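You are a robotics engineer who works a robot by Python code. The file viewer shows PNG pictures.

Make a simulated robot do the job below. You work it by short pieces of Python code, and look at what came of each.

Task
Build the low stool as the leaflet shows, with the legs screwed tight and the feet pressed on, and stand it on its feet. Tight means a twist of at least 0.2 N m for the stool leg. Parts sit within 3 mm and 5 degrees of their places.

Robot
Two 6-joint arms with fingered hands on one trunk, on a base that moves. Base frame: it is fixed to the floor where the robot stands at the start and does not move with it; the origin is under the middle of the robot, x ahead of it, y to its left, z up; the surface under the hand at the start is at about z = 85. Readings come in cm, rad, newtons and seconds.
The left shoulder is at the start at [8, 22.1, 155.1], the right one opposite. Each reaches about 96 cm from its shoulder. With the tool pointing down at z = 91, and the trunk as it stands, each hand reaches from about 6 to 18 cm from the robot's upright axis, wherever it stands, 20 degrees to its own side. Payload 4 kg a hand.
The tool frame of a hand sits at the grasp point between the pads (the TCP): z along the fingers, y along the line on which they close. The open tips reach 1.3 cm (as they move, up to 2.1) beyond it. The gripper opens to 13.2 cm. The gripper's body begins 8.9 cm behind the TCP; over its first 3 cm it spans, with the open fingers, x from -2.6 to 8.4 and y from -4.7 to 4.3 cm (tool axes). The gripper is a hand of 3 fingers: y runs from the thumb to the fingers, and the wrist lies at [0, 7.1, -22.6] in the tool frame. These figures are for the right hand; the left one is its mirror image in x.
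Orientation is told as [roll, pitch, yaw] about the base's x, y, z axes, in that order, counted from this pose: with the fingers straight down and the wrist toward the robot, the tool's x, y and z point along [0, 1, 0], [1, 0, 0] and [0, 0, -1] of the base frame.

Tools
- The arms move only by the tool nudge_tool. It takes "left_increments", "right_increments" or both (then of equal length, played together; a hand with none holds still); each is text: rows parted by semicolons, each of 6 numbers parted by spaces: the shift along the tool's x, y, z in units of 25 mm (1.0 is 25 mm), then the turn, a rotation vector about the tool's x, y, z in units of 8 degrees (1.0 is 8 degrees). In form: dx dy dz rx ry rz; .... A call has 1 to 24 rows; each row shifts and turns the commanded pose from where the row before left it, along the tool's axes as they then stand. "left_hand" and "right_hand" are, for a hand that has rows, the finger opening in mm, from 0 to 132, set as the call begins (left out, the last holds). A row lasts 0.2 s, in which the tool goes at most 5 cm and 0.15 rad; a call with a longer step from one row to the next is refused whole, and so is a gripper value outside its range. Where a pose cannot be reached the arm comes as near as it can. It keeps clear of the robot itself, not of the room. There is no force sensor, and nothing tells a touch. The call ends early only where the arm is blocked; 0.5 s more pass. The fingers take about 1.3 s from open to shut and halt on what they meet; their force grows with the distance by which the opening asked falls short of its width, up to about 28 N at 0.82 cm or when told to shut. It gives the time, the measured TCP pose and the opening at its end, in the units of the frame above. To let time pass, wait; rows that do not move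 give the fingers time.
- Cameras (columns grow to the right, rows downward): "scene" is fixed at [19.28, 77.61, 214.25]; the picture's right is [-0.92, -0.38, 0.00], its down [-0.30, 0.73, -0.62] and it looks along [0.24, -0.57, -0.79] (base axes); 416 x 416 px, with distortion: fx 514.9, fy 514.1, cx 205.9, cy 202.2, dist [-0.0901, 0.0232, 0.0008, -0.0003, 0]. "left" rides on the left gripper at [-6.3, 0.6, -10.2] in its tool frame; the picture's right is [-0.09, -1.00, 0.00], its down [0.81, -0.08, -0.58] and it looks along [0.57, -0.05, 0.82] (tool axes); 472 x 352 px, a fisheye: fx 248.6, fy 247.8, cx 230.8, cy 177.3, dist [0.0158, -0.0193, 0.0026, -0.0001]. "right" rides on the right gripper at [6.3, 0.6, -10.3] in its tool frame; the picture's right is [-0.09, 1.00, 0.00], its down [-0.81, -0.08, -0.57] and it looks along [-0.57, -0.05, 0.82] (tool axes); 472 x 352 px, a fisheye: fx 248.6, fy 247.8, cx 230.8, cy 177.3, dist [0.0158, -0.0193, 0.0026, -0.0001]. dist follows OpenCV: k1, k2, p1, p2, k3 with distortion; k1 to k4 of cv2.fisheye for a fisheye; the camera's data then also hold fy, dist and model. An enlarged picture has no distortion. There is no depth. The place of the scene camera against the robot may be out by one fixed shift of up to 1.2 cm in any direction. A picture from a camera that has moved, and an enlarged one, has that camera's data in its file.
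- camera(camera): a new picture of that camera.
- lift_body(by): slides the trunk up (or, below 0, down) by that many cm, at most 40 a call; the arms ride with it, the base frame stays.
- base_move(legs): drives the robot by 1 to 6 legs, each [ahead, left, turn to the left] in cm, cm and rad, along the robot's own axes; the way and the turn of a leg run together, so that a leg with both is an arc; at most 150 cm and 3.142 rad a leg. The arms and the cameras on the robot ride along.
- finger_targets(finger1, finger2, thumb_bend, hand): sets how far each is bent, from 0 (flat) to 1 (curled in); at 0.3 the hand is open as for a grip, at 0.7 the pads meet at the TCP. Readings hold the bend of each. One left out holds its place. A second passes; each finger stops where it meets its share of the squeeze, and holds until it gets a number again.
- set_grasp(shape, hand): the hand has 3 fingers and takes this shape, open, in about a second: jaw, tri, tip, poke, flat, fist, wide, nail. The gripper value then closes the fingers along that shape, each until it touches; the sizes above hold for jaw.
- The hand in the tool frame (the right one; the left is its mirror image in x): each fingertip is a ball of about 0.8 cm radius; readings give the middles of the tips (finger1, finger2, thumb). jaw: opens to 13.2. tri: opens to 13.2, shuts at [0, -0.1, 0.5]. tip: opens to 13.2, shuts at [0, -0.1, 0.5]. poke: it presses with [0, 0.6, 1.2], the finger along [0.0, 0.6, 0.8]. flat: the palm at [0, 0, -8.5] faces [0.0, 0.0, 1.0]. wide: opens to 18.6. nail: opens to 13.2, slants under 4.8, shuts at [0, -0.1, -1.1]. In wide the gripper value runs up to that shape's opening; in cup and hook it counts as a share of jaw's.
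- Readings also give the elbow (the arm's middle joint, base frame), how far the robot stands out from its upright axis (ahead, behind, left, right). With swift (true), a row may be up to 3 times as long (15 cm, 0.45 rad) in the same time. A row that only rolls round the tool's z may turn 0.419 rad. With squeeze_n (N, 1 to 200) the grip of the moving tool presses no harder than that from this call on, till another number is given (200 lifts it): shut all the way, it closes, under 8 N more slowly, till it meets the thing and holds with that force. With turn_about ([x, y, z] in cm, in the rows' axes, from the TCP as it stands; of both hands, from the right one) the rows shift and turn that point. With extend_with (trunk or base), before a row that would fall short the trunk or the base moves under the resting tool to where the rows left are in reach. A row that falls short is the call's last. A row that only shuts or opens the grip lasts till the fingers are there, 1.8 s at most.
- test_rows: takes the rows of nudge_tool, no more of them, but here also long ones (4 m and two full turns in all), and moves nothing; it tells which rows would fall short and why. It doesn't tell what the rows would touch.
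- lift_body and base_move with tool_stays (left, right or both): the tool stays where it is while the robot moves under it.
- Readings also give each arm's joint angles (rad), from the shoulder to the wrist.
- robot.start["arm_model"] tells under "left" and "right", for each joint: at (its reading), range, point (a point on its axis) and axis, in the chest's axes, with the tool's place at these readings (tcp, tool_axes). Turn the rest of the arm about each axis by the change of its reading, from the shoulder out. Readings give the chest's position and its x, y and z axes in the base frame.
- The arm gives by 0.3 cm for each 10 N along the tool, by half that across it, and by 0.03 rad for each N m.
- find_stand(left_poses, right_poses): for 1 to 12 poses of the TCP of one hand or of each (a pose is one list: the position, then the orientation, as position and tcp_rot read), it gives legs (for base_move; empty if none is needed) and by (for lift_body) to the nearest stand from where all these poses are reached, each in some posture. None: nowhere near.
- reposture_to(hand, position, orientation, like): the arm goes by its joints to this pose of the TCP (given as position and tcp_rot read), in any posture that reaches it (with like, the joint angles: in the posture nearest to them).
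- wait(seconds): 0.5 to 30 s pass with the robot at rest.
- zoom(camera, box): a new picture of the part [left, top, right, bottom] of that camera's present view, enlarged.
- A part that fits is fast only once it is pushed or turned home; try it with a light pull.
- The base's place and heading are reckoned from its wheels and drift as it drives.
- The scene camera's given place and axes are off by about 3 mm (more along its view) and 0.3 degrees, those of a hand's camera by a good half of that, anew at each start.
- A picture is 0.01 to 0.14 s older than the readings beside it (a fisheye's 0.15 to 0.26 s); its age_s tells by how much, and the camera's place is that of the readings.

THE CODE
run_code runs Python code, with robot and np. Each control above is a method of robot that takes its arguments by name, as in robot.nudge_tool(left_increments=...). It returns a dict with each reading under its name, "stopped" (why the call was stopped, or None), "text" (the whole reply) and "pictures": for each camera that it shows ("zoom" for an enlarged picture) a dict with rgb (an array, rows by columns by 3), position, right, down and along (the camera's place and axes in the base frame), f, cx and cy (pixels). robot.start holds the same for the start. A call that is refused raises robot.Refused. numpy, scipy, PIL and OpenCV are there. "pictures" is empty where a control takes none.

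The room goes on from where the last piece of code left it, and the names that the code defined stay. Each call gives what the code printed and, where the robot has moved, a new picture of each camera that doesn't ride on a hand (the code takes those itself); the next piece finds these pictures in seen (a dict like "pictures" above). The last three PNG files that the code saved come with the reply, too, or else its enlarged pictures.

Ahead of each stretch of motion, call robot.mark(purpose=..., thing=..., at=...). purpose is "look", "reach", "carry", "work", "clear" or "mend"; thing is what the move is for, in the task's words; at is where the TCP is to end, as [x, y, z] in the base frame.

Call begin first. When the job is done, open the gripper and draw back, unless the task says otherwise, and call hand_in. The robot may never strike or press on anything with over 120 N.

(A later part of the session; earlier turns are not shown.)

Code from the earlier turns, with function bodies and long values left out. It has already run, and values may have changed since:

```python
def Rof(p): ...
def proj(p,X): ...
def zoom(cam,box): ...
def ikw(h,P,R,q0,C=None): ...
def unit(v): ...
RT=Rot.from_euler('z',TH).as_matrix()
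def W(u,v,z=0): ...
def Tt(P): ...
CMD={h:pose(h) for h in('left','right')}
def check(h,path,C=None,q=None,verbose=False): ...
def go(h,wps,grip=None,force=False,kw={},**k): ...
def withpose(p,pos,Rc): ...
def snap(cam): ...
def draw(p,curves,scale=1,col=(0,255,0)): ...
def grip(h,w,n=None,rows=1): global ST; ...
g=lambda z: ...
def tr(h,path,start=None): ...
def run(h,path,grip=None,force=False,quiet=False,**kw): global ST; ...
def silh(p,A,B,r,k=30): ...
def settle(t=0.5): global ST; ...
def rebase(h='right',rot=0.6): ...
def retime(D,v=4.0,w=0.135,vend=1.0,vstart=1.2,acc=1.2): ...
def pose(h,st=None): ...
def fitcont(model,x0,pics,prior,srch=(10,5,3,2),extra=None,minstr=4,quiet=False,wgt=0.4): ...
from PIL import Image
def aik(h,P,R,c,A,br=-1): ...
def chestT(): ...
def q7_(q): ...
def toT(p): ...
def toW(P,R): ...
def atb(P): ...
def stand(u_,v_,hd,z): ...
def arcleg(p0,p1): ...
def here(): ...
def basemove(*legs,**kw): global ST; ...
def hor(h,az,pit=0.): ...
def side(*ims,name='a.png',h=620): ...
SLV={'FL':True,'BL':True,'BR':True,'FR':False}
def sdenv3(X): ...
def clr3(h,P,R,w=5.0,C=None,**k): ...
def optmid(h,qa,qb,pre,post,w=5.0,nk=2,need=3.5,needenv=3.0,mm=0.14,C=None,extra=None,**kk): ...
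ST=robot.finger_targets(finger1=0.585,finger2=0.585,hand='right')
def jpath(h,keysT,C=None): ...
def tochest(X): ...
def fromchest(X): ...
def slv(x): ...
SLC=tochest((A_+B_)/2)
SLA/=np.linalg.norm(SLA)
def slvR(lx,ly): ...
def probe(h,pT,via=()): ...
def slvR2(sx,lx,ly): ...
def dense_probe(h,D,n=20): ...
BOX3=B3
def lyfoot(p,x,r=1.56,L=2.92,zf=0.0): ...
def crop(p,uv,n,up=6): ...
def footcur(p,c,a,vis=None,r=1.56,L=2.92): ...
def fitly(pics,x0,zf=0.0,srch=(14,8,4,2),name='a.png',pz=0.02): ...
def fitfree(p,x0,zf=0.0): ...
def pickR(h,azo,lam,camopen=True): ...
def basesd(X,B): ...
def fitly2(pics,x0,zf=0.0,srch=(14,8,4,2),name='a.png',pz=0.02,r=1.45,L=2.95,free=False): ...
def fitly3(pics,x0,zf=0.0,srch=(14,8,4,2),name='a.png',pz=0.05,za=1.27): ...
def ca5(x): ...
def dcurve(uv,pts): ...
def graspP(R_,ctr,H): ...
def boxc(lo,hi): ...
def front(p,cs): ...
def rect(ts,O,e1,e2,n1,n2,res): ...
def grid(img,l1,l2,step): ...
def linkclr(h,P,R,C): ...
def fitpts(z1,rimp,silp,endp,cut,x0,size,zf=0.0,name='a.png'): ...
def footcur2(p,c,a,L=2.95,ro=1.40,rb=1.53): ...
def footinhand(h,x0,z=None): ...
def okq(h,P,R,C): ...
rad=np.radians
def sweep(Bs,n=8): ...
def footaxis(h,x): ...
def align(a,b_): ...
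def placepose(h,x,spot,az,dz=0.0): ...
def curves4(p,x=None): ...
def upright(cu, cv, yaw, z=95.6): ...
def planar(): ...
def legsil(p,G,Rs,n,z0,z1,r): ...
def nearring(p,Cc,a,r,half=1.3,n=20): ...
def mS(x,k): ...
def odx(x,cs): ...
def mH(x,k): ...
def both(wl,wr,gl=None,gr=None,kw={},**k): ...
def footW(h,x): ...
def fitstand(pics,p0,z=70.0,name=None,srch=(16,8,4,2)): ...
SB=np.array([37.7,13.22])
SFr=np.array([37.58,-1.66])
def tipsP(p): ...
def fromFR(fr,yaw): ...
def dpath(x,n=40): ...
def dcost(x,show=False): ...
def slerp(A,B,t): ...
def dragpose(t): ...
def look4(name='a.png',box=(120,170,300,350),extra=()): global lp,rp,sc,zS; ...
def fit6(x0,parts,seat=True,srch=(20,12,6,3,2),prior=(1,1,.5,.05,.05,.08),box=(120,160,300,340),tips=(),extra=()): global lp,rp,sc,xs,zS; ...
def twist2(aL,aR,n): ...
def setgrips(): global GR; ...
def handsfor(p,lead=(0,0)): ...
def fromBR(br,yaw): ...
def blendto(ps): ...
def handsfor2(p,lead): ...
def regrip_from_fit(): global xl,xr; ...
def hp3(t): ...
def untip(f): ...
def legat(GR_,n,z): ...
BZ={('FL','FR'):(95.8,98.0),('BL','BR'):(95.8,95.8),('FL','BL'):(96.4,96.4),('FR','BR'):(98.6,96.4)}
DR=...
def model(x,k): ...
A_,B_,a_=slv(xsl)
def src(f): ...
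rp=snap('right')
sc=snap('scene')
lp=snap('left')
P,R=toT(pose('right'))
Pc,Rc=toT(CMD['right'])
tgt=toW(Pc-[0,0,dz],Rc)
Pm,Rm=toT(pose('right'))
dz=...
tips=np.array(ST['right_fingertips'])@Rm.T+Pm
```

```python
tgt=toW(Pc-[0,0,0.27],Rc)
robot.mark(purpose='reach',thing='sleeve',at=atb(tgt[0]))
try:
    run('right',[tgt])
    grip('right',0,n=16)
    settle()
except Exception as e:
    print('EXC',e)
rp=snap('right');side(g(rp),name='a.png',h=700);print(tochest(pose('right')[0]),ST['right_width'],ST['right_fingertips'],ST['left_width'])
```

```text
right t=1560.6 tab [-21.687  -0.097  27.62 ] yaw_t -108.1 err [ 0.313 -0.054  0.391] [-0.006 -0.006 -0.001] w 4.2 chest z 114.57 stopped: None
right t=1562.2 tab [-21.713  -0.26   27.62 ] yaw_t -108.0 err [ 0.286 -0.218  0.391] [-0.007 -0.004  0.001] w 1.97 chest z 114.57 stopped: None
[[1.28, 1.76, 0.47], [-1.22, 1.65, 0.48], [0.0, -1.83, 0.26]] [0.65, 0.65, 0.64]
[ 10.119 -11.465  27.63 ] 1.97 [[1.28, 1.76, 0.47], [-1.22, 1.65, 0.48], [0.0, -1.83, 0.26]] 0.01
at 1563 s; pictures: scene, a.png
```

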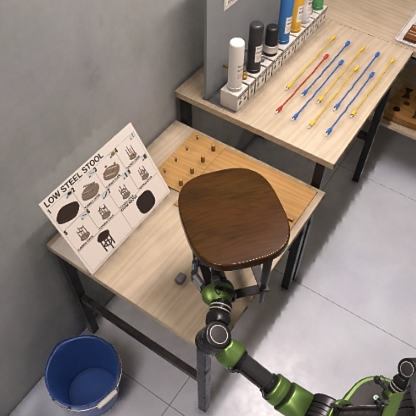

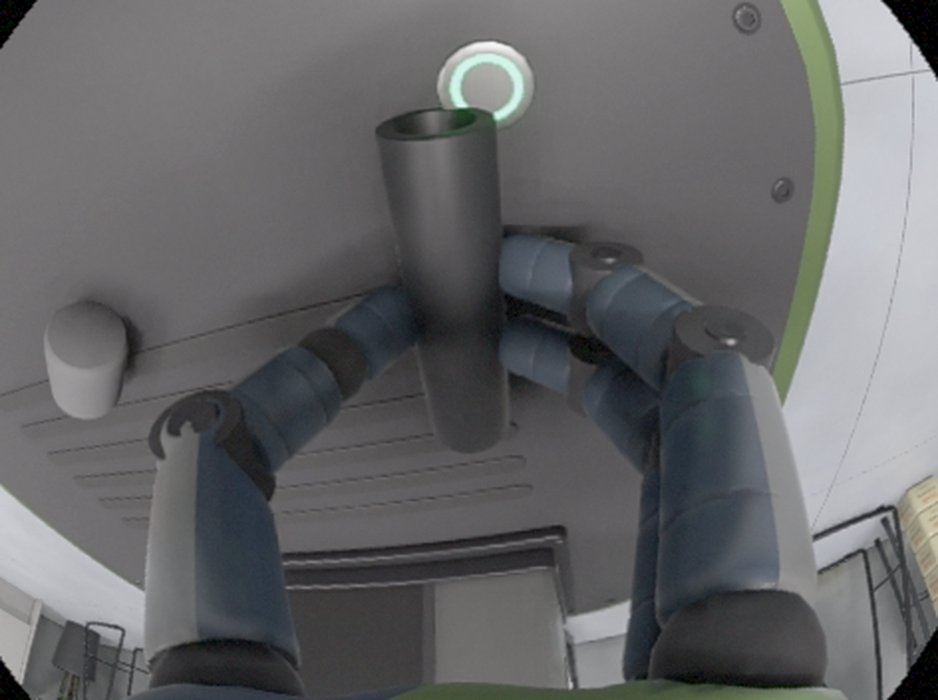

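```python
Pc,Rc=toT(CMD['right'])
for dz in (0.05,0.1,0.2,0.3,0.4,0.5):
    print(dz,probe('right',(Pc-[0,0,dz],Rc))[:110])
def slvcur(p,c,a):
    A=c+a*4.8;B=c-a*4.8;e1=unit(np.cross(a,[0.3,0.5,0.8]));e2=np.cross(a,e1);t=np.linspace(0,2*np.pi,50)
    rg=lambda C_,r:C_+r*(np.cos(t)[:,None]*e1+np.sin(t)[:,None]*e2)
    v=p['position']-c;f1=unit(v-a*(v@a));f2=np.cross(a,f1);t2=np.linspace(-1.0,1.0,20)
    return silh(p,c+a*2.2,c+a*4.6,1.25,20)+silh(p,c-a*4.5,c-a*2.6,1.25,12)+[rg(A,1.25),B+1.25*(np.cos(t2)[:,None]*f1+np.sin(t2)[:,None]*f2)]
def slvinhand(h,x0,bp=None,srch=(14,8,4,2),box=(150,30,330,250)):
    bp=bp or snap(h);z=withpose(zoom(h,box),bp['position'],Rof(bp));P,R=pose(h);sg=1 if h=='right' else -1
    ca=lambda x:(P+R@x[:3],R@unit(np.array([sg,x[3],x[4]])))
    model=lambda x,k:slvcur(z,*ca(x))
    x=fitcont(model,np.array(x0,float),[z],np.array([.5,.5,.5,.1,.1]),srch=srch,minstr=1.5);print(h,'sleeve in hand',x.round(3))
    return x,draw(dict(z,rgb=g(z)),model(x,0),900/z['rgb'].shape[0])
xsl,im=slvinhand('right',[0,0,1.0,0,-0.13],srch=(30,20,10,5,3))
P,R=pose('right');print(tochest(P+R@xsl[:3]),R@unit(np.array([1,xsl[3],xsl[4]])))
Image.fromarray(im).save('a.png')
```

```text
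0.05 every row is in reach
0.1 every row is in reach
0.2 every row is in reach
0.3 every row is in reach
0.4 right hand would fall short: row 1 (row 1: the arm would meet the robot's body; short by 0.4 cm and 0.0 rad; n
0.5 right hand would fall short: row 1 (row 1: the arm would meet the robot's body; short by 0.5 cm and 0.0 rad; n
fit {0: (134, 0.24)}
right sleeve in hand [-0.097  0.059  0.988  0.002 -0.133]
[  9.884 -11.498  26.664] [ 0.865 -0.501 -0.002]
at 1563 s; pictures: scene, a.png
```

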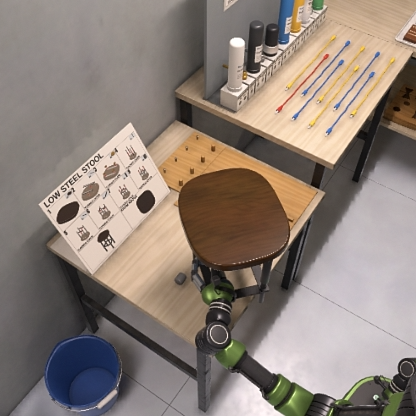

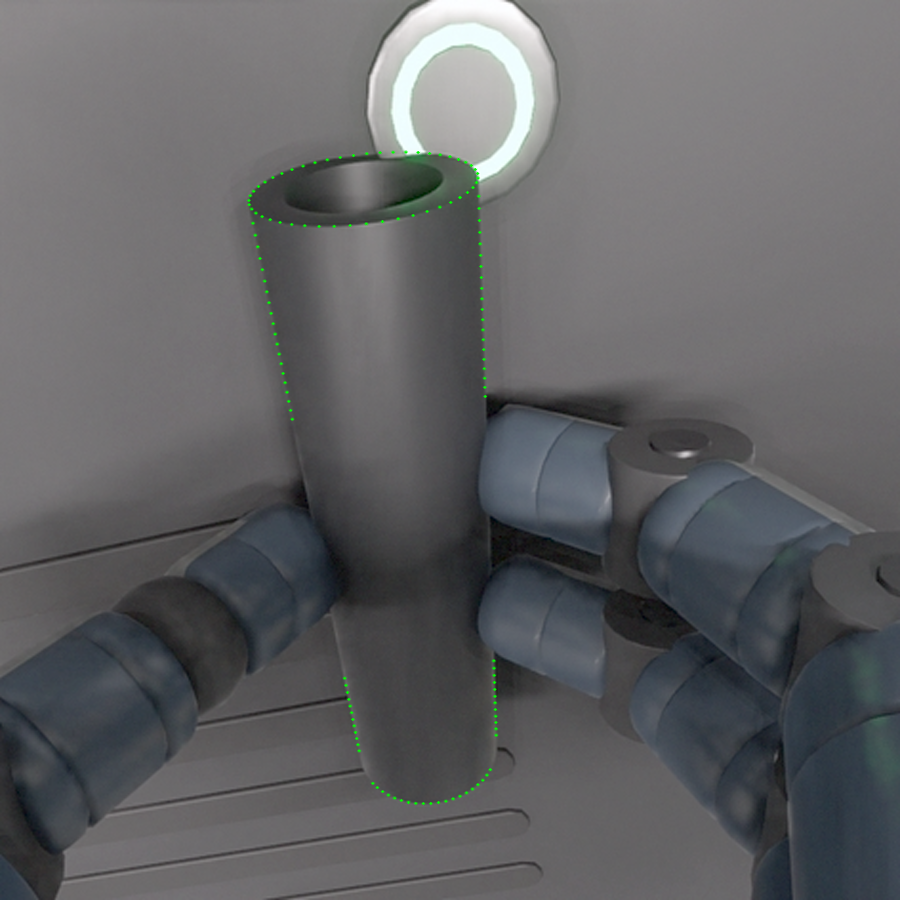

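```python
print(toT(CMD['left']),here(),chestT()[0])
tp=tipsP(planar());print({k:v.round(2) for k,v in tp.items()})
yawF=np.arctan2(*(np.array(SB[:2])-np.array(SFr[:2]))[::-1])-np.pi/2;print('final yaw',np.degrees(yawF))
mid=(np.array(SB[:2])+np.array(SFr[:2]))/2
pF=fromFR(mid-7.505*np.array([-np.sin(yawF),np.cos(yawF)]),yawF);tF=tipsP(pF);print(tF)
def fromFL(fl,yaw): t=tipsP([0,0,yaw]);return np.r_[np.array(fl)-t['FL'],yaw]
pP=fromFL(tF['FL'],yawF-rad(10));tP=tipsP(pP);print(tP)
def gp(h,xy,z,az,pit,off=0.45):
    R=hor(h,rad(az),rad(pit));return np.r_[xy[:2],z]-R[:,2]*off,R
res=[]
L0=toT(CMD['left'])
for cu in range(-30,2,4):
  for cv in range(-2,24,4):
    for hd in (-0.5,-0.35,-0.17,0,0.15):
      for cz in (114.6,122,130):
        C_=stand(cu,cv,hd,cz)
        m0=okq('left',*L0,C_)
        if m0<0.08: continue
        mr=max((min(okq('right',*gp('right',tp['FR'],64.6,a,-7.6,1),C_),okq('right',*gp('right',tp['FR'],77.3,a,-7.6,1),C_),okq('right',*gp('right',tP['FR'],77.3,a,-7.6,1),C_),okq('right',*gp('right',tF['FR'],80.3,a,-17,1),C_)),a) for a in (-10,0,10,20,30))
        if mr[0]<0.08: continue
        ml=max((min(okq('left',*gp('left',tp['BL'],87,a,0),C_),okq('left',*gp('left',tP['BL'],87,a+38,0),C_)),a) for a in (-100,-90,-80,-72))
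        mb=max((min(okq('left',*gp('left',tP['BR'],75,a,-8),C_),okq('left',*gp('left',tF['BR'],80.3,a,-17),C_)),a) for a in (-40,-30,-20,-10,0))
        res.append((round(min(m0,mr[0],ml[0],mb[0]),2),cu,cv,hd,cz,round(m0,2),round(mr[0],2),mr[1],round(ml[0],2),ml[1],round(mb[0],2),mb[1]))
res.sort(reverse=True)
for r in res[:15]:print(r)
print()
for r in [r for r in res if r[4]==114.6][:10]:print(r)
print()
for r in [r for r in res if r[1]<=-22][:6]:print(r)
```

```text
(array([47.11, 17.31, 90.  ]), array([[-0.003,  0.499,  0.866],
       [ 0.001,  0.866, -0.499],
       [-1.   , -0.001, -0.003]])) [-29.722  12.776  -0.171] [-29.722  12.776 114.57 ]
{'FL': array([44.54, -3.37]), 'BL': array([54.05,  8.3 ]), 'BR': array([39.33, 20.26]), 'FR': array([29.87,  8.61])}
final yaw -0.4620527214307851
{'FL': array([56.519, -1.907]), 'BL': array([56.648, 13.143]), 'BR': array([37.677, 13.283]), 'FR': array([37.579, -1.725])}
{'FL': array([56.519, -1.907]), 'BL': array([59.26 , 12.892]), 'BR': array([40.601, 16.324]), 'FR': array([37.899,  1.561])}
(np.float64(0.24), -14, 22, -0.17, 130, np.float64(0.52), np.float64(0.24), 10, np.float64(0.25), -72, np.float64(0.45), -10)
(np.float64(0.24), -14, 22, -0.17, 114.6, np.float64(0.47), np.float64(0.25), -10, np.float64(0.24), -72, np.float64(0.4), -40)
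(np.float64(0.23), -14, 22, -0.17, 122, np.float64(0.54), np.float64(0.24), 10, np.float64(0.23), -72, np.float64(0.43), -10)
(np.float64(0.22), -10, 22, -0.35, 130, np.float64(0.23), np.float64(0.33), 10, np.float64(0.22), -72, np.float64(0.3), -20)
(np.float64(0.22), -10, 22, -0.35, 114.6, np.float64(0.27), np.float64(0.31), 0, np.float64(0.22), -72, np.float64(0.25), 0)
(np.float64(0.22), -18, 22, -0.17, 122, np.float64(0.69), np.float64(0.33), 0, np.float64(0.22), -72, np.float64(0.49), -40)
(np.float64(0.22), -18, 22, -0.17, 114.6, np.float64(0.59), np.float64(0.34), -10, np.float64(0.22), -72, np.float64(0.51), -40)
(np.float64(0.21), -10, 22, -0.35, 122, np.float64(0.24), np.float64(0.31), 10, np.float64(0.21), -72, np.float64(0.4), -10)
(np.float64(0.21), -14, 22, -0.35, 130, np.float64(0.37), np.float64(0.39), 0, np.float64(0.21), -72, np.float64(0.36), -10)
(np.float64(0.21), -14, 22, -0.35, 114.6, np.float64(0.37), np.float64(0.38), -10, np.float64(0.21), -72, np.float64(0.29), 0)
(np.float64(0.21), -18, 22, -0.35, 130, np.float64(0.53), np.float64(0.43), 0, np.float64(0.21), -72, np.float64(0.37), -10)
(np.float64(0.21), -22, 22, -0.17, 114.6, np.float64(0.71), np.float64(0.42), -10, np.float64(0.21), -72, np.float64(0.61), -40)
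(np.float64(0.2), -14, 22, -0.35, 122, np.float64(0.38), np.float64(0.38), 0, np.float64(0.2), -72, np.float64(0.35), -10)
(np.float64(0.19), -2, 18, -0.17, 130, np.float64(0.2), np.float64(0.35), -10, np.float64(0.19), -72, np.float64(0.47), -20)
(np.float64(0.19), -18, 22, -0.35, 122, np.float64(0.55), np.float64(0.43), 0, np.float64(0.19), -72, np.float64(0.39), 0)

(np.float64(0.24), -14, 22, -0.17, 114.6, np.float64(0.47), np.float64(0.25), -10, np.float64(0.24), -72, np.float64(0.4), -40)
(np.float64(0.22), -10, 22, -0.35, 114.6, np.float64(0.27), np.float64(0.31), 0, np.float64(0.22), -72, np.float64(0.25), 0)
(np.float64(0.22), -18, 22, -0.17, 114.6, np.float64(0.59), np.float64(0.34), -10, np.float64(0.22), -72, np.float64(0.51), -40)
(np.float64(0.21), -14, 22, -0.35, 114.6, np.float64(0.37), np.float64(0.38), -10, np.float64(0.21), -72, np.float64(0.29), 0)
(np.float64(0.21), -22, 22, -0.17, 114.6, np.float64(0.71), np.float64(0.42), -10, np.float64(0.21), -72, np.float64(0.61), -40)
(np.float64(0.19), -18, 22, -0.35, 114.6, np.float64(0.48), np.float64(0.45), -10, np.float64(0.19), -72, np.float64(0.37), -40)
(np.float64(0.18), -10, 18, -0.17, 114.6, np.float64(0.35), np.float64(0.2), -10, np.float64(0.18), -72, np.float64(0.26), 0)
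(np.float64(0.18), -18, 22, 0, 114.6, np.float64(0.71), np.float64(0.18), -10, np.float64(0.24), -72, np.float64(0.62), -40)
(np.float64(0.18), -22, 22, -0.35, 114.6, np.float64(0.59), np.float64(0.47), -10, np.float64(0.18), -72, np.float64(0.5), -40)
(np.float64(0.18), -26, 22, -0.35, 114.6, np.float64(0.72), np.float64(0.53), 20, np.float64(0.18), -72, np.float64(0.61), -40)

(np.float64(0.21), -22, 22, -0.17, 114.6, np.float64(0.71), np.float64(0.42), -10, np.float64(0.21), -72, np.float64(0.61), -40)
(np.float64(0.19), -22, 22, -0.35, 122, np.float64(0.72), np.float64(0.47), 20, np.float64(0.19), -72, np.float64(0.47), -40)
(np.float64(0.18), -22, 22, -0.35, 114.6, np.float64(0.59), np.float64(0.47), -10, np.float64(0.18), -72, np.float64(0.5), -40)
(np.float64(0.18), -26, 22, -0.35, 114.6, np.float64(0.72), np.float64(0.53), 20, np.float64(0.18), -72, np.float64(0.61), -40)
(np.float64(0.15), -22, 22, -0.5, 122, np.float64(0.6), np.float64(0.56), 20, np.float64(0.15), -72, np.float64(0.34), -40)
(np.float64(0.15), -22, 22, -0.5, 114.6, np.float64(0.51), np.float64(0.52), 20, np.float64(0.15), -72, np.float64(0.4), -40)
at 1563 s; pictures: none, as the robot has not moved
```

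```python
C_=chestT()
for a in (-20,-10,0,10,20,30,40):
    print('R',a,[round(float(okq('right',*p,C_)),2) for p in (gp('right',tp['FR'],64.6,a,-7.6,1),gp('right',tp['FR'],77.3,a,-7.6,1),gp('right',tP['FR'],77.3,a,-7.6,1),gp('right',tF['FR'],80.3,a,-17,1))])
for pit in (0,-12,-20):
  for a in (-75,-70,-65,-60,-55):
    print('L',pit,a,[round(float(okq('left',*p,C_)),2) for p in (gp('left',tp['BL'],87,a,pit),gp('left',(tp['BL']+tP['BL'])/2,87,a+15,pit),gp('left',tP['BL'],87,a+29,pit),gp('left',tP['BL'],87,a+38,pit))],clr3('left',*gp('left',tp['BL'],87,a,pit),w=6,skip=('BL',)))
for a in (-50,-40,-30,-20,-10,0):
    print('LB',a,[round(float(okq('left',*p,C_)),2) for p in (gp('left',tP['BR'],75.5,a,-8),gp('left',tF['BR'],80.3,a,-17))])
print(BZ,SLV,BOX3)
```

```text
R -20 [0.27, 0.53, 0.68, 0.72]
R -10 [0.53, 0.51, 0.68, 0.7]
R 0 [0.52, 0.5, 0.71, 0.72]
R 10 [0.54, 0.52, 0.78, 0.77]
R 20 [0.6, 0.57, 0.86, 0.69]
R 30 [0.71, 0.67, 0.63, 0.49]
R 40 [0.58, 0.54, 0.43, 0.31]
L 0 -75 [-6.34, -2.79, -0.09, 0.68] (4.1, 11.7, -6.34)
L 0 -70 [-4.3, -0.9, 0.58, 0.79] (3.8, 11.7, -4.3)
L 0 -65 [-2.29, 0.45, 0.7, 0.9] (2.9, 11.7, -2.29)
L 0 -60 [-0.38, 0.55, 0.81, 1.01] (1.3, 11.7, -0.38)
L 0 -55 [0.38, 0.65, 0.92, 1.11] (-0.3, 11.7, 0.38)
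L -12 -75 [-4.9, -1.4, 0.49, 0.65] (3.6, 15.0, -4.9)
L -12 -70 [-2.85, 0.36, 0.58, 0.74] (3.8, 15.0, -2.85)
L -12 -65 [-0.87, 0.44, 0.67, 0.84] (2.9, 15.0, -0.87)
L -12 -60 [0.29, 0.52, 0.76, 0.93] (1.3, 15.0, 0.29)
L -12 -55 [0.37, 0.61, 0.86, 1.03] (-0.3, 15.0, 0.37)
L -20 -75 [-4.27, -0.93, 0.46, 0.6] (1.7, 15.0, -4.27)
L -20 -70 [-2.27, 0.34, 0.54, 0.68] (1.9, 15.0, -2.27)
L -20 -65 [-0.35, 0.4, 0.62, 0.77] (2.1, 15.0, -0.35)
L -20 -60 [0.27, 0.48, 0.7, 0.85] (1.3, 15.0, 0.27)
L -20 -55 [0.34, 0.56, 0.79, 0.94] (-0.2, 15.0, 0.34)
LB -50 [0.33, 0.32]
LB -40 [0.53, 0.51]
LB -30 [0.75, 0.71]
LB -20 [0.75, 0.64]
LB -10 [0.67, 0.6]
LB 0 [0.63, 0.59]
{('FL', 'FR'): (95.8, 98.0), ('BL', 'BR'): (95.8, 95.8), ('FL', 'BL'): (96.4, 96.4), ('FR', 'BR'): (98.6, 96.4)} {'FL': True, 'BL': True, 'BR': True, 'FR': False} [([32.4, -42.3, 67], [101, 31.2, 70.0]), ([33.5, -41, 67], [92, -6.7, 72.0]), ([35.6, -40, 63.2], [99, 29, 67]), ([31.4, -121, 81.5], [101, -42, 87]), ([34.5, -120, 74], [99, -44, 82]), ([72, -121, 85], [101, -45, 150]), ([-150, -190, 80], [101, -121, 100]), ([-150, -190, 0], [101, -123, 36]), ([35.4, 26.3, 0], [39.3, 30.3, 68]), ([35.4, -47.8, 0], [39.3, -37.6, 82]), ([35, -121, 0], [39, -116.5, 82]), ([39, 24.5, 30], [97, 28.5, 35]), ([39, -47.8, 30.5], [97, -36.5, 35]), ([39, -121, 30], [97, -116.5, 35]), ([100, -200, 0], [120, 100, 200]), ([68, 82, 0], [100, 115, 45]), ([-175, 95, 0], [-120, 145, 80]), ([-175, 45, 0], [-120, 92, 80]), ([-175, -85, 0], [-122, 32, 75])]
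at 1563 s; pictures: none, as the robot has not moved
```

```python
P,R=pose('right');CMD['right']=(P,CMD['right'][1])
Pc,Rc=toT(CMD['right'])
tgt=toW(Pc+[0,0,4.0],Rc)
robot.mark(purpose='carry',thing='sleeve',at=atb(tgt[0]))
go('right',[tgt],v=1.6,vstart=0.6,vend=0.8)
settle()
print(ST['right_width'],ST['right_fingertips'])
xsl,im=slvinhand('right',xsl)
Image.fromarray(im).save('a.png')
```

```text
right t=1564.0 tab [-21.732  -0.193  31.54 ] yaw_t -108.0 err [-0.026  0.055 -0.09 ] [ 0.001  0.001 -0.   ] w 1.97 chest z 114.57 stopped: None
1.97 [[1.28, 1.76, 0.47], [-1.22, 1.65, 0.48], [0.0, -1.83, 0.26]]
fit {0: (134, 0.24)}
right sleeve in hand [-0.094  0.049  1.002  0.004 -0.144]
at 1565 s; pictures: scene, a.png
```

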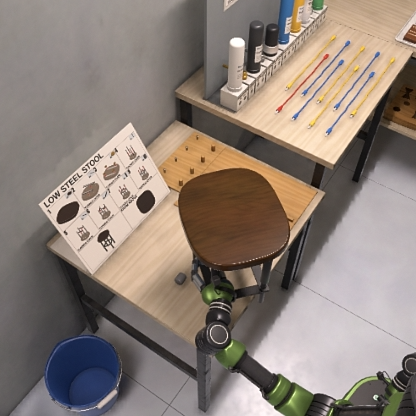

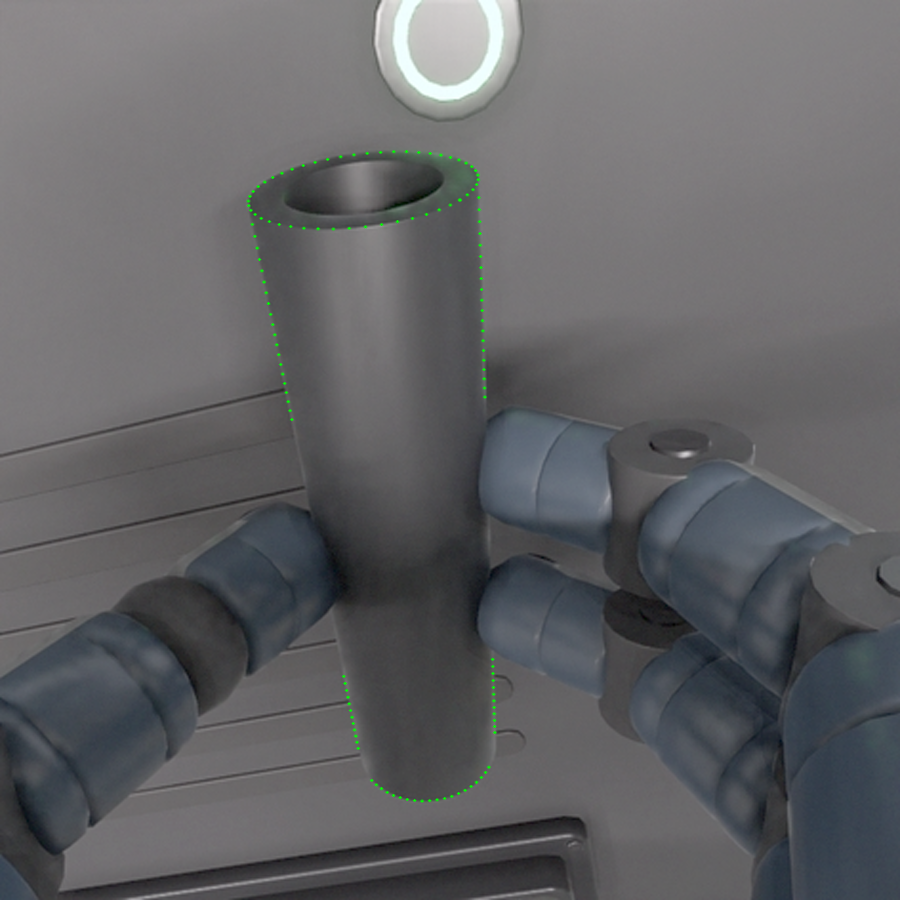

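```python
for (cu,cv) in [(-23,15),(-21.5,15.5),(-20,16),(-18,17)]:
    C_=stand(cu,cv,-0.171,114.6)
    print(cu,cv,'L0',round(float(okq('left',*L0,C_)),2),'R',[round(float(okq('right',*p,C_)),2) for p in (gp('right',tp['FR'],64.6,10,-8.2,1),gp('right',tp['FR'],77.3,10,-8.2,1),gp('right',tP['FR'],77.3,10,-8.2,1),gp('right',tF['FR'],80.3,10,-17,1))],
      'L',[(a,round(float(okq('left',*gp('left',tp['BL'],87,a,-5),C_)),2),round(float(okq('left',*gp('left',tP['BL'],87,a+36,-5),C_)),2)) for a in (-75,-70,-65)],
      'LB',[round(float(okq('left',*p,C_)),2) for p in (gp('left',tP['BR'],75.5,-25,-8),gp('left',tF['BR'],80.3,-25,-17))])
lp0=snap('left');sc0=snap('scene')
x_,im=None,None
print(ST['left_joint angles'],ST['right_joint angles'])
print([ (tochest(p[0]).round(1)) for p in DR[::30]])
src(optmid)
```

```text
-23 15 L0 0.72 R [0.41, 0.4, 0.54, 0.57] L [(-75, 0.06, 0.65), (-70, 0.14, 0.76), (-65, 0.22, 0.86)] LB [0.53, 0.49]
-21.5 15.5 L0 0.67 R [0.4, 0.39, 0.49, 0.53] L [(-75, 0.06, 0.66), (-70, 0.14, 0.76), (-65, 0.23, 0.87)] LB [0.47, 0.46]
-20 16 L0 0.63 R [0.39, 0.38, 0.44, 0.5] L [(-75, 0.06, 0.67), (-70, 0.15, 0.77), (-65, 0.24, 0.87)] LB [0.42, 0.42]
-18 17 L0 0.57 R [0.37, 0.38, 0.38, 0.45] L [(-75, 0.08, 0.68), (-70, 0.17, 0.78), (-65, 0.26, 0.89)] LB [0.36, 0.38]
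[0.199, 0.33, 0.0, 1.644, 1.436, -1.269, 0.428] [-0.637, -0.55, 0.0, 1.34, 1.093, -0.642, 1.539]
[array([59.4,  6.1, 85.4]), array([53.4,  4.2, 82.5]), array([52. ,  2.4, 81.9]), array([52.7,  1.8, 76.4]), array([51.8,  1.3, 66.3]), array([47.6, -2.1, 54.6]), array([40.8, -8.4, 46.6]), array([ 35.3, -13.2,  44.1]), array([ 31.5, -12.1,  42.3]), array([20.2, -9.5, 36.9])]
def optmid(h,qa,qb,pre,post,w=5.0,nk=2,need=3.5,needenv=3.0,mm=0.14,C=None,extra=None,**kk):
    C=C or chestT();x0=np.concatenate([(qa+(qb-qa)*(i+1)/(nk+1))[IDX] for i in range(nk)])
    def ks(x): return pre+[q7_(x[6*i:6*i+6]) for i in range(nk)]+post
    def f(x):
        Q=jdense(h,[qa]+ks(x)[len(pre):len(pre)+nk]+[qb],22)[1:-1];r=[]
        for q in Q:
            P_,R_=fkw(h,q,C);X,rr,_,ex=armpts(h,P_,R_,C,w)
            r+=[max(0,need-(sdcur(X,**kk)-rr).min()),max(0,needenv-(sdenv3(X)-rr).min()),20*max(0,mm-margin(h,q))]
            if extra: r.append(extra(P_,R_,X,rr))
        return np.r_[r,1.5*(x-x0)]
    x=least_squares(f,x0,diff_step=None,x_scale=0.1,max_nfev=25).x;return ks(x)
at 1565 s; pictures: none, as the robot has not moved
```

```python
leg=arcleg(here(),(-23,15.2,-0.171));print(leg)
robot.mark(purpose='carry',thing='sleeve',at=atb(pose('right')[0]+W(6.7,2.4,0)))
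basemove(leg,tool_stays='left')
settle()
print(ST['right_width'])
lp=snap('left');sc=snap('scene')
side(g(lp0),g(lp),g(sc),name='a.png',h=520)
```

```text
[6.22  3.538 0.   ]
right t=1566.5 tab [-15.195   2.16   31.52 ] yaw_t -108.1 err [-0.238  0.065 -0.149] [-0.001  0.    -0.001] w 1.97 chest z 114.61 stopped: None
left t=1566.5 tab [46.781 17.081 90.22 ] yaw_t 60.3 err [-0.329 -0.229  0.22 ] [0.    0.002 0.004] w 0.01 chest z 114.61 stopped: None
base [-22.928  15.138  -0.172] chest axes: [[0.9017, -0.4323, -0.0009], [0.4323, 0.9017, 0.0], [0.0008, -0.0004, 1.0]]
2.0
at 1567 s; pictures: scene, a.png
```

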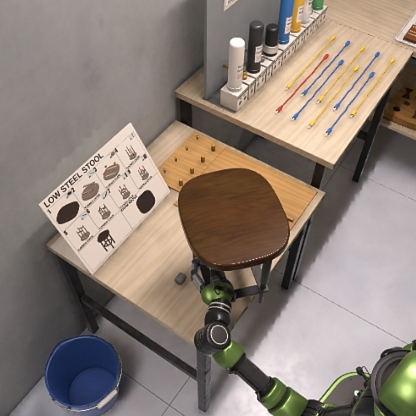

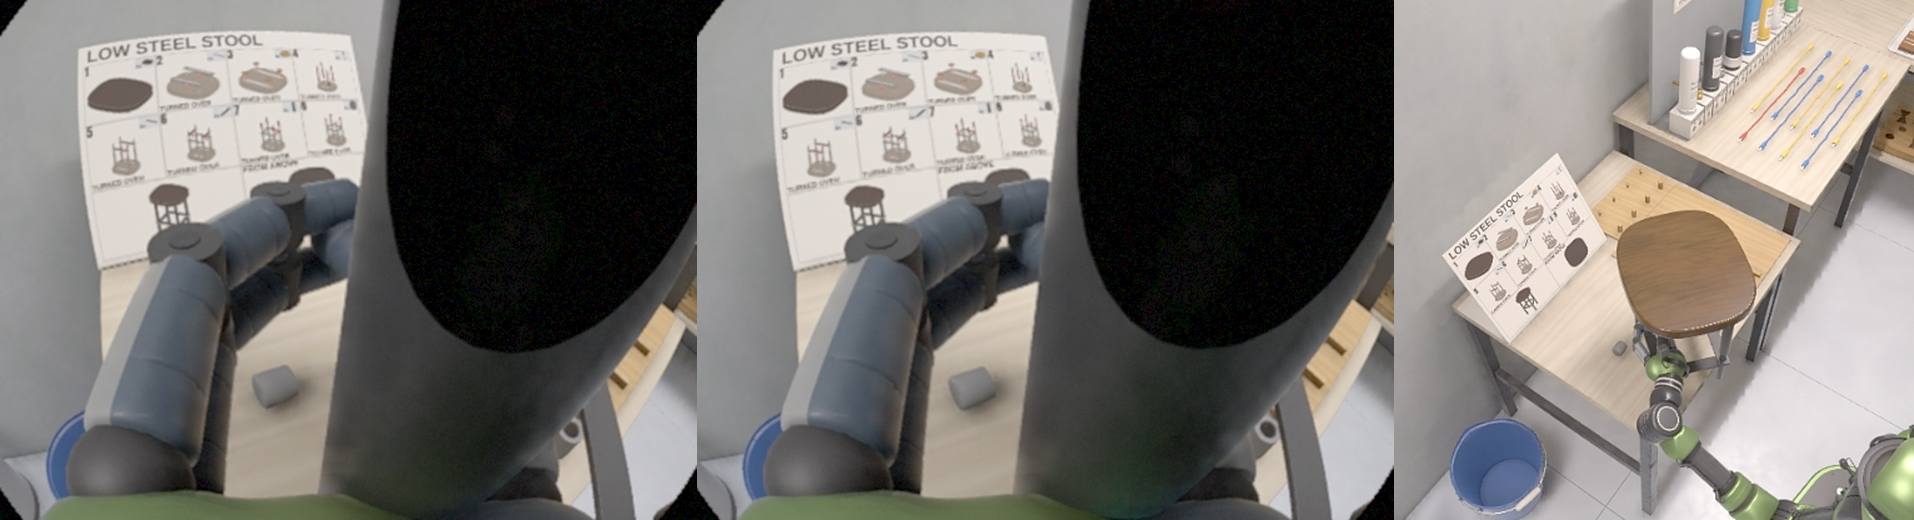

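```python
rebase('right')
C_=chestT();axs=unit(np.array([1,xsl[3],xsl[4]]))
def slvpose(xy,z,az,x=None,up=np.array([0,0,1.])):
    x=xsl if x is None else x;a=unit(np.array([1,x[3],x[4]]));R=hor('right',rad(az),np.arctan(x[4]));R=align(R@a,up)@R;return np.r_[xy[:2],z]-R@x[:3],R
pre0=slvpose((27.0,8.3),58.5,10);pre1=slvpose((29.7,8.6),63.0,10)
qa=ikw('right',*toT(CMD['right']),np.array(ST['right_joint angles']),C_)[0]
qb=q7_(aik('right',*pre0,*C_)[0]);print(qa,qb)
def ex_(P_,R_,X,rr):
    c=C_[0];Y=(X-np.r_[c[:2],0])@C_[1];S_=P_+np.outer([-4.8,4.8],R_[:,0])+R_[:,2];Ys=(S_-np.r_[c[:2],0])@C_[1]
    return max(0,31-Ys[:,2].min())+max(0,2.5-(sdenv3(S_)-1.25).min())
ks=optmid('right',qa,qb,[],[],w=2.2,nk=2,extra=ex_)
D,Q=jpath('right',ks+[pre0,pre1])
pth=retime(D,v=4.0,vend=0.7)
print(len(pth),check('right',pth),tr('right',pth))
for p in pth: print(Tt(p[0]).round(1),tochest(p[0]).round(1),(RT.T@p[1])[:,2].round(2),(RT.T@p[1])[:,0].round(2),clr3('right',*toT(p),w=2.2),round(float(okq('right',*toT(p),C_)),2))
```

```text
[-0.628 -0.548  0.     1.337  1.093 -0.649  1.532] [-0.379 -0.254  0.     1.47   1.83  -0.694 -0.332]
17 (0.614, 0.17, array([-0.373, -0.232,  0.   ,  1.593,  1.653, -0.675, -0.104])) (True, 'every row is in reach')
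[-13.6   2.8  31.9] [ 11.3 -10.5  31.9] [-0.09  0.06 -0.99] [ 0.95 -0.29 -0.11] (38.1, 30.4, 0.61) 0.61
[-11.    4.   32.6] [13.7 -8.9 32.6] [-0.03  0.08 -1.  ] [ 0.96 -0.27 -0.05] (38.1, 31.1, 0.63) 0.6
[-7.5  5.3 33.8] [16.8 -7.  33.8] [ 0.06  0.11 -0.99] [ 0.97 -0.23  0.04] (38.1, 32.1, 0.65) 0.58
[-4.   6.6 35.1] [20.1 -5.1 35.1] [ 0.16  0.14 -0.98] [ 0.97 -0.21  0.13] (35.5, 33.3, 0.67) 0.55
[-0.5  7.7 36.6] [23.3 -3.5 36.6] [ 0.26  0.17 -0.95] [ 0.96 -0.18  0.23] (32.4, 32.7, 0.7) 0.53
[ 3.   8.5 38.2] [26.7 -2.  38.2] [ 0.37  0.19 -0.91] [ 0.93 -0.15  0.34] (29.5, 29.9, 0.72) 0.5
[ 6.2  9.  39.8] [29.7 -1.  39.8] [ 0.47  0.21 -0.86] [ 0.88 -0.12  0.46] (27.0, 27.5, 0.74) 0.48
[ 9.1  9.2 41.5] [32.6 -0.3 41.5] [ 0.57  0.22 -0.79] [ 0.82 -0.09  0.57] (24.9, 25.5, 0.76) 0.46
[11.9  9.3 43.3] [35.3  0.3 43.3] [ 0.67  0.22 -0.71] [ 0.74 -0.06  0.67] (22.9, 23.6, 0.78) 0.44
[14.7  9.3 45.5] [38.1  0.7 45.5] [ 0.75  0.22 -0.62] [ 0.64 -0.04  0.77] (20.8, 21.7, 0.8) 0.43
[17.5  9.2 48. ] [40.8  1.1 48. ] [ 0.83  0.22 -0.52] [ 0.54 -0.02  0.84] (18.7, 19.8, 0.82) 0.42
[20.   9.  50.8] [43.4  1.4 50.8] [ 0.89  0.21 -0.41] [ 0.42 -0.    0.91] (16.7, 17.6, 0.84) 0.41
[22.5  8.7 53.8] [45.9  1.5 53.8] [ 0.94  0.2  -0.3 ] [0.3  0.01 0.95] (14.7, 13.7, 0.86) 0.41
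[24.8  8.3 57. ] [48.2  1.5 57. ] [ 0.97  0.18 -0.19] [0.19 0.03 0.98] (11.8, 10.1, 0.88) 0.41
[26.9  8.2 60. ] [50.2  1.8 60. ] [ 0.98  0.17 -0.13] [0.13 0.03 0.99] (8.4, 6.6, 0.91) 0.41
[28.1  8.4 62.1] [51.4  2.2 62.1] [ 0.98  0.17 -0.13] [0.13 0.03 0.99] (6.1, 4.2, 0.91) 0.41
[28.7  8.5 63.2] [52.   2.3 63.2] [ 0.97  0.17 -0.14] [0.14 0.03 0.99] (5.0, 2.9, 0.92) 0.41
at 1567 s; pictures: scene
```

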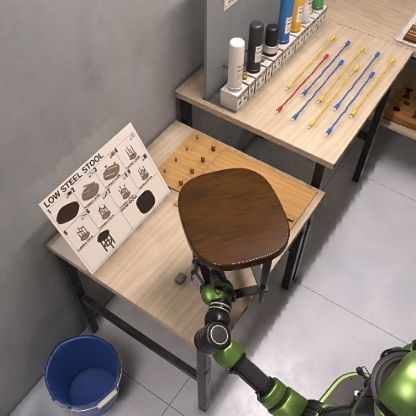

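```python
robot.mark(purpose='carry',thing='sleeve',at=atb(pth[-1][0]))
run('right',pth)
settle()
print(ST['right_width'])
xsl,im=slvinhand('right',xsl,srch=(8,4,2))
rp=snap('right')
side(im,draw(dict(rp,rgb=g(rp)),curves4(rp),2.0),name='a.png',h=800)
```

```text
right t=1570.9 tab [28.857  8.39  63.26 ] yaw_t -80.0 err [ 0.129 -0.089  0.024] [-0.005 -0.001  0.   ] w 2.0 chest z 114.51 stopped: None
2.0
fit {0: (134, 0.23)}
right sleeve in hand [-0.087  0.048  0.961 -0.002 -0.166]
at 1571 s; pictures: scene, a.png
```

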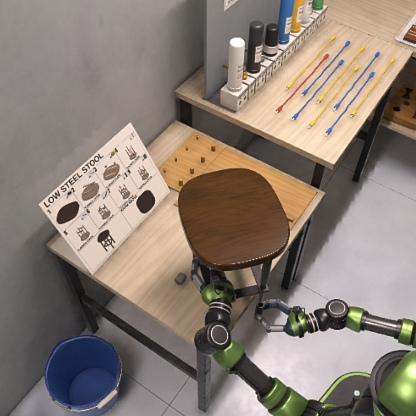

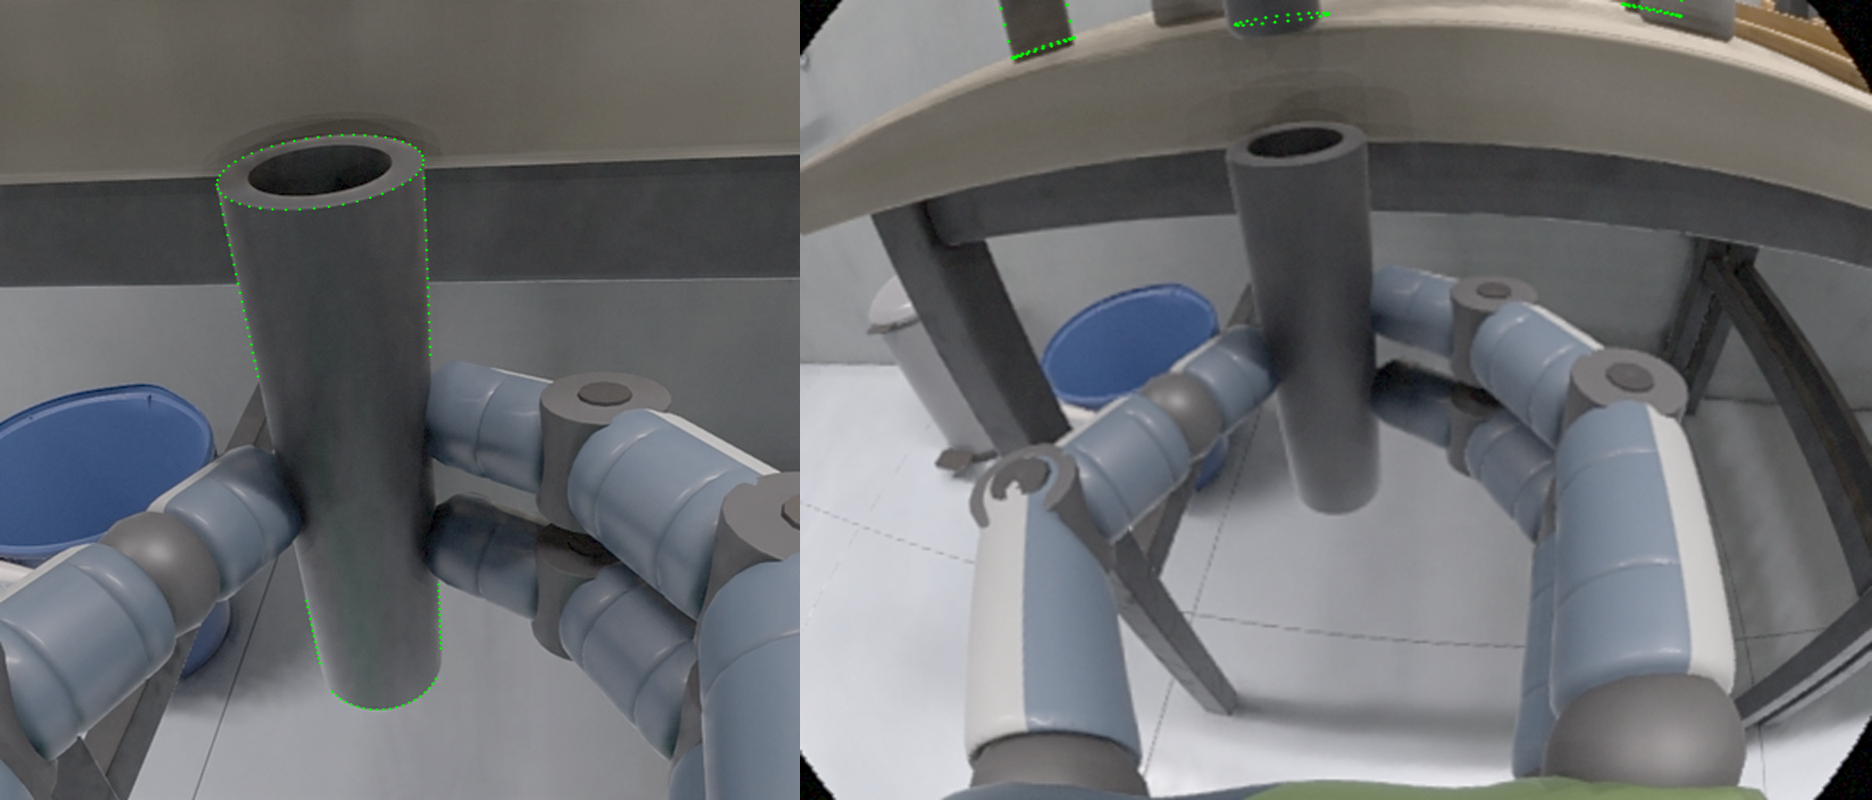

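```python
zr=withpose(zoom('right',(165,0,265,100)),rp['position'],Rof(rp))
sc=snap('scene');P,R=pose('right');cS=P+R@xsl[:3];aS=R@unit(np.array([1,xsl[3],xsl[4]]));print(Tt(cS),Tt(aS),Tt(cS+4.8*aS))
uv=proj(sc,cS+6*aS);zs=withpose(zoom('scene',(uv[0]-35,uv[1]-40,uv[0]+35,uv[1]+30)),sc['position'],Rof(sc))
side(g(zr),draw(dict(zs,rgb=g(zs)),curves4(zs)+slvcur(zs,cS,aS),2),g(zs),name='a.png',h=640)
print(zr['rgb'].shape,zs['rgb'].shape)
```

```text
[29.8    8.507 63.049] [-0.025  0.005  1.   ] [29.682  8.529 67.848]
(472, 472, 3) (416, 416, 3)
at 1571 s; pictures: a.png
```

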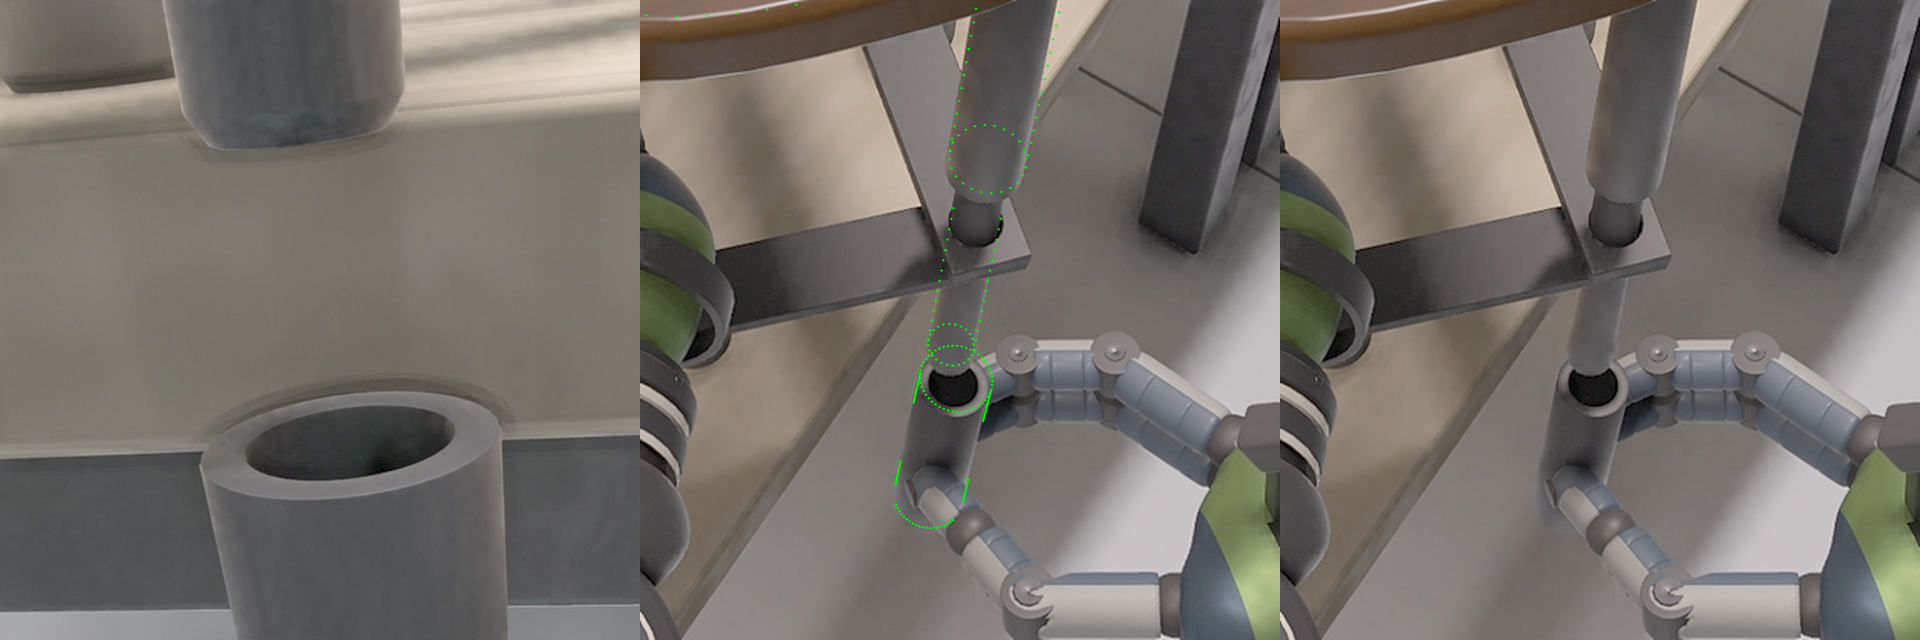

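```python
def ringc(c,a,r,n=40,t0=0,t1=2*np.pi,ref=None):
    e1=unit(np.cross(a,[0.3,0.5,0.1])) if ref is None else unit((ref-c)-a*((ref-c)@a));e2=np.cross(a,e1);t=np.linspace(t0,t1,n);return c+r*(np.cos(t)[:,None]*e1+np.sin(t)[:,None]*e2)
def tipfit(x0):
    global zr,zs,rp,sc,cS,aS
    rp=snap('right');sc=snap('scene');P,R=pose('right');cS=P+R@xsl[:3];aS=R@unit(np.array([1,xsl[3],xsl[4]]));top=cS+4.8*aS
    zr=withpose(zoom('right',(165,0,265,100)),rp['position'],Rof(rp));uv=proj(sc,cS+6*aS);zs=withpose(zoom('scene',(uv[0]-35,uv[1]-45,uv[0]+35,uv[1]+25)),sc['position'],Rof(sc))
    def model(x,k):
        T=W(*x[:3]);a=unit(W(x[3],x[4],1))
        if k==0: return silh(zr,T+0.35*a,T+min(1.1,3)*a,0.79,12)+[ringc(T,a,0.6,12,-0.9,0.9,zr['position'])]
        sh=Rof(zs)@np.array([x[5],x[6],0]);T=T+sh
        return silh(zs,T+0.8*a,T+5.0*a,0.79,16)+silh(zs,T+13.5*a,T+21*a,1.24,24)+[ringc(top+sh,aS,0.882,24,-1.9,1.9,zs['position'])]+silh(zs,top+sh-0.5*aS,top+sh-3*aS,1.25,10)
    x=fitcont(model,np.array(x0,float),[zr,zs],np.array([.5,.5,.5,.04,.04,.4,.4]),srch=(30,16,8,4,3),minstr=1.5)
    print('tip',x.round(3),'sleeve top',Tt(top).round(2),'axis',Tt(aS).round(3))
    side(draw(dict(zr,rgb=g(zr)),model(x,0),2),draw(dict(zs,rgb=g(zs)),model(x,1),2),name='a.png',h=800);return x
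xt=tipfit([29.9,8.7,69.7,-0.02,0,0,0])
```

```text
fit {0: (24, 0.26), 1: (124, 0.23)}
tip [29.92   8.709 69.854 -0.002  0.006 -0.09   0.201] sleeve top [29.68  8.53 67.85] axis [-0.025  0.005  1.   ]
at 1571 s; pictures: a.png
```

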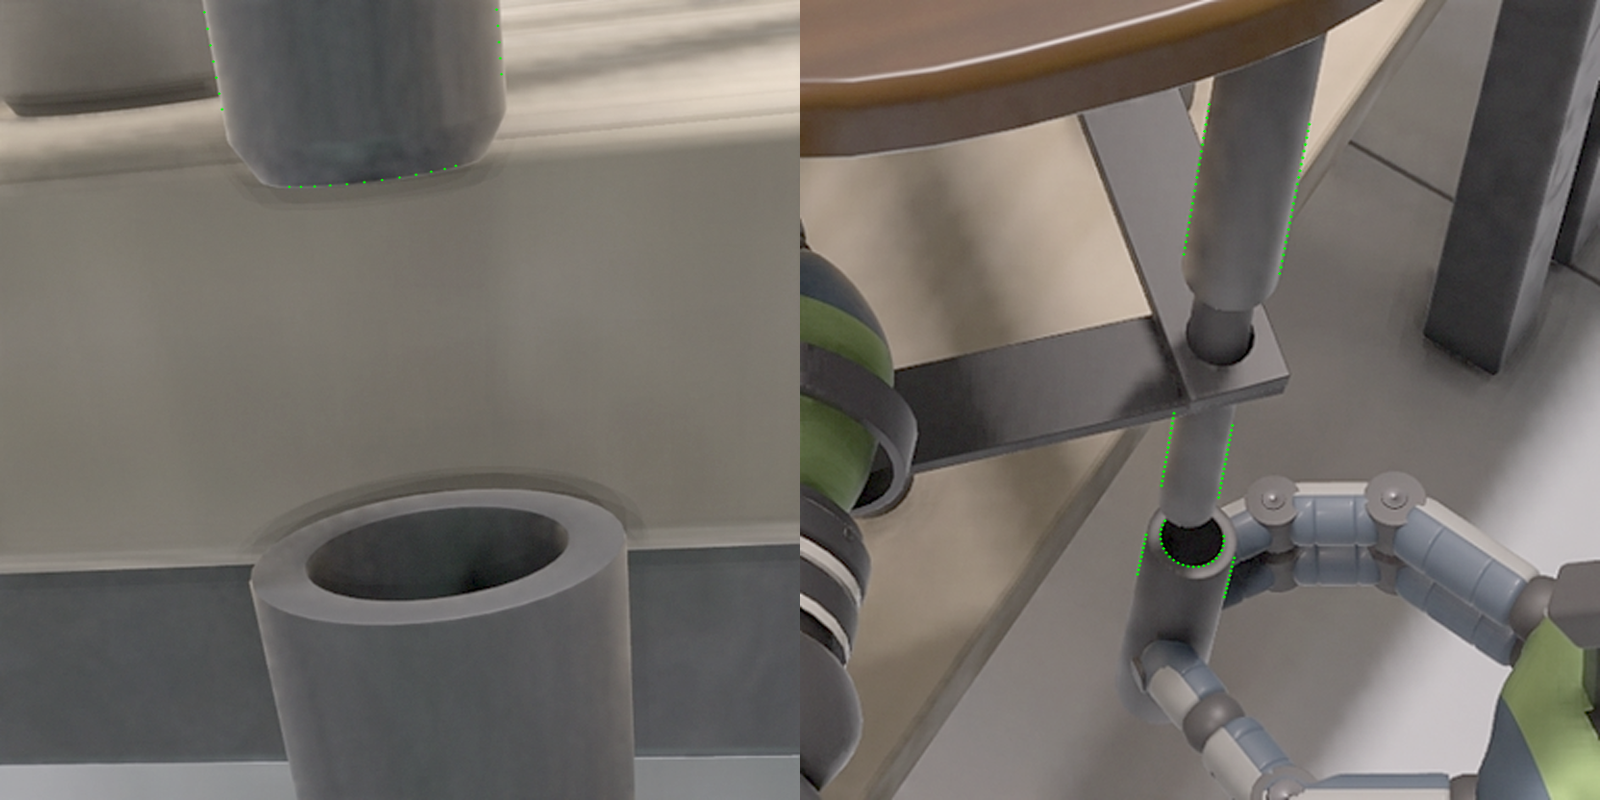

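```python
def cmdfor(h,pT):
    """command that should give the measured pose pT, with the present error"""
    P,R=toT(pose(h));Pc,Rc=toT(CMD[h]);return toW(pT[0]-(P-Pc),Rc@R.T@pT[1])
tg=slvpose(xt[:2],64.7,10,up=unit(np.array([-0.002,0.004,1])))
c=cmdfor('right',tg)
robot.mark(purpose='carry',thing='sleeve',at=atb(c[0]+[0,0,12.3]))
go('right',[c],v=1.0,vstart=0.7,vend=0.5)
settle()
xsl,_=slvinhand('right',xsl,srch=(6,3,2))
def tipfit2(x0):
    global zr,zs,rp,sc,cS,aS
    rp=snap('right');sc=snap('scene');P,R=pose('right');cS=P+R@xsl[:3];aS=R@unit(np.array([1,xsl[3],xsl[4]]));top=cS+4.8*aS
    zr=withpose(zoom('right',(165,0,265,100)),rp['position'],Rof(rp));uv=proj(sc,cS+6*aS);zs=withpose(zoom('scene',(uv[0]-35,uv[1]-45,uv[0]+35,uv[1]+25)),sc['position'],Rof(sc))
    def model(x,k):
        T=W(*x[:3]);a=unit(W(x[3],x[4],1))
        if k==0: return silh(zr,T+0.5*a,T+2.6*a,0.79,24)+[ringc(T,a,0.6,12,-0.7,0.7,zr['position'])]
        sh=Rof(zs)@np.array([x[5],x[6],0]);T=T+sh
        return silh(zs,T+2.0*a,T+5.0*a,0.79,16)+silh(zs,T+13.5*a,T+21*a,1.24,24)+silh(zs,top+sh-0.3*aS,top+sh-3*aS,1.25,14)
    x=fitcont(model,np.array(x0,float),[zr,zs],np.array([.3,.3,.3,.02,.02,.2,.05]),srch=(12,8,4,3),minstr=1.5)
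    print('tip',x.round(3),'sleeve top',Tt(top).round(2),'axis',Tt(aS).round(3))
    side(draw(dict(zr,rgb=g(zr)),model(x,0),2),draw(dict(zs,rgb=g(zs)),model(x,1),2),name='a.png',h=800);return x
xt=tipfit2(xt)
```

```text
right t=1572.4 tab [29.159  8.61  64.89 ] yaw_t -79.8 err [ 0.306 -0.071 -0.018] [-0.001 -0.004  0.003] w 2.0 chest z 114.51 stopped: None
fit {0: (134, 0.23)}
right sleeve in hand [-0.083  0.049  0.947 -0.002 -0.167]
fit {0: (52, 0.22), 1: (108, 0.23)}
tip [29.91   8.678 69.834  0.003  0.002 -0.048  0.202] sleeve top [30.05  8.72 69.46] axis [-0.005  0.001  1.   ]
at 1573 s; pictures: scene, a.png
```

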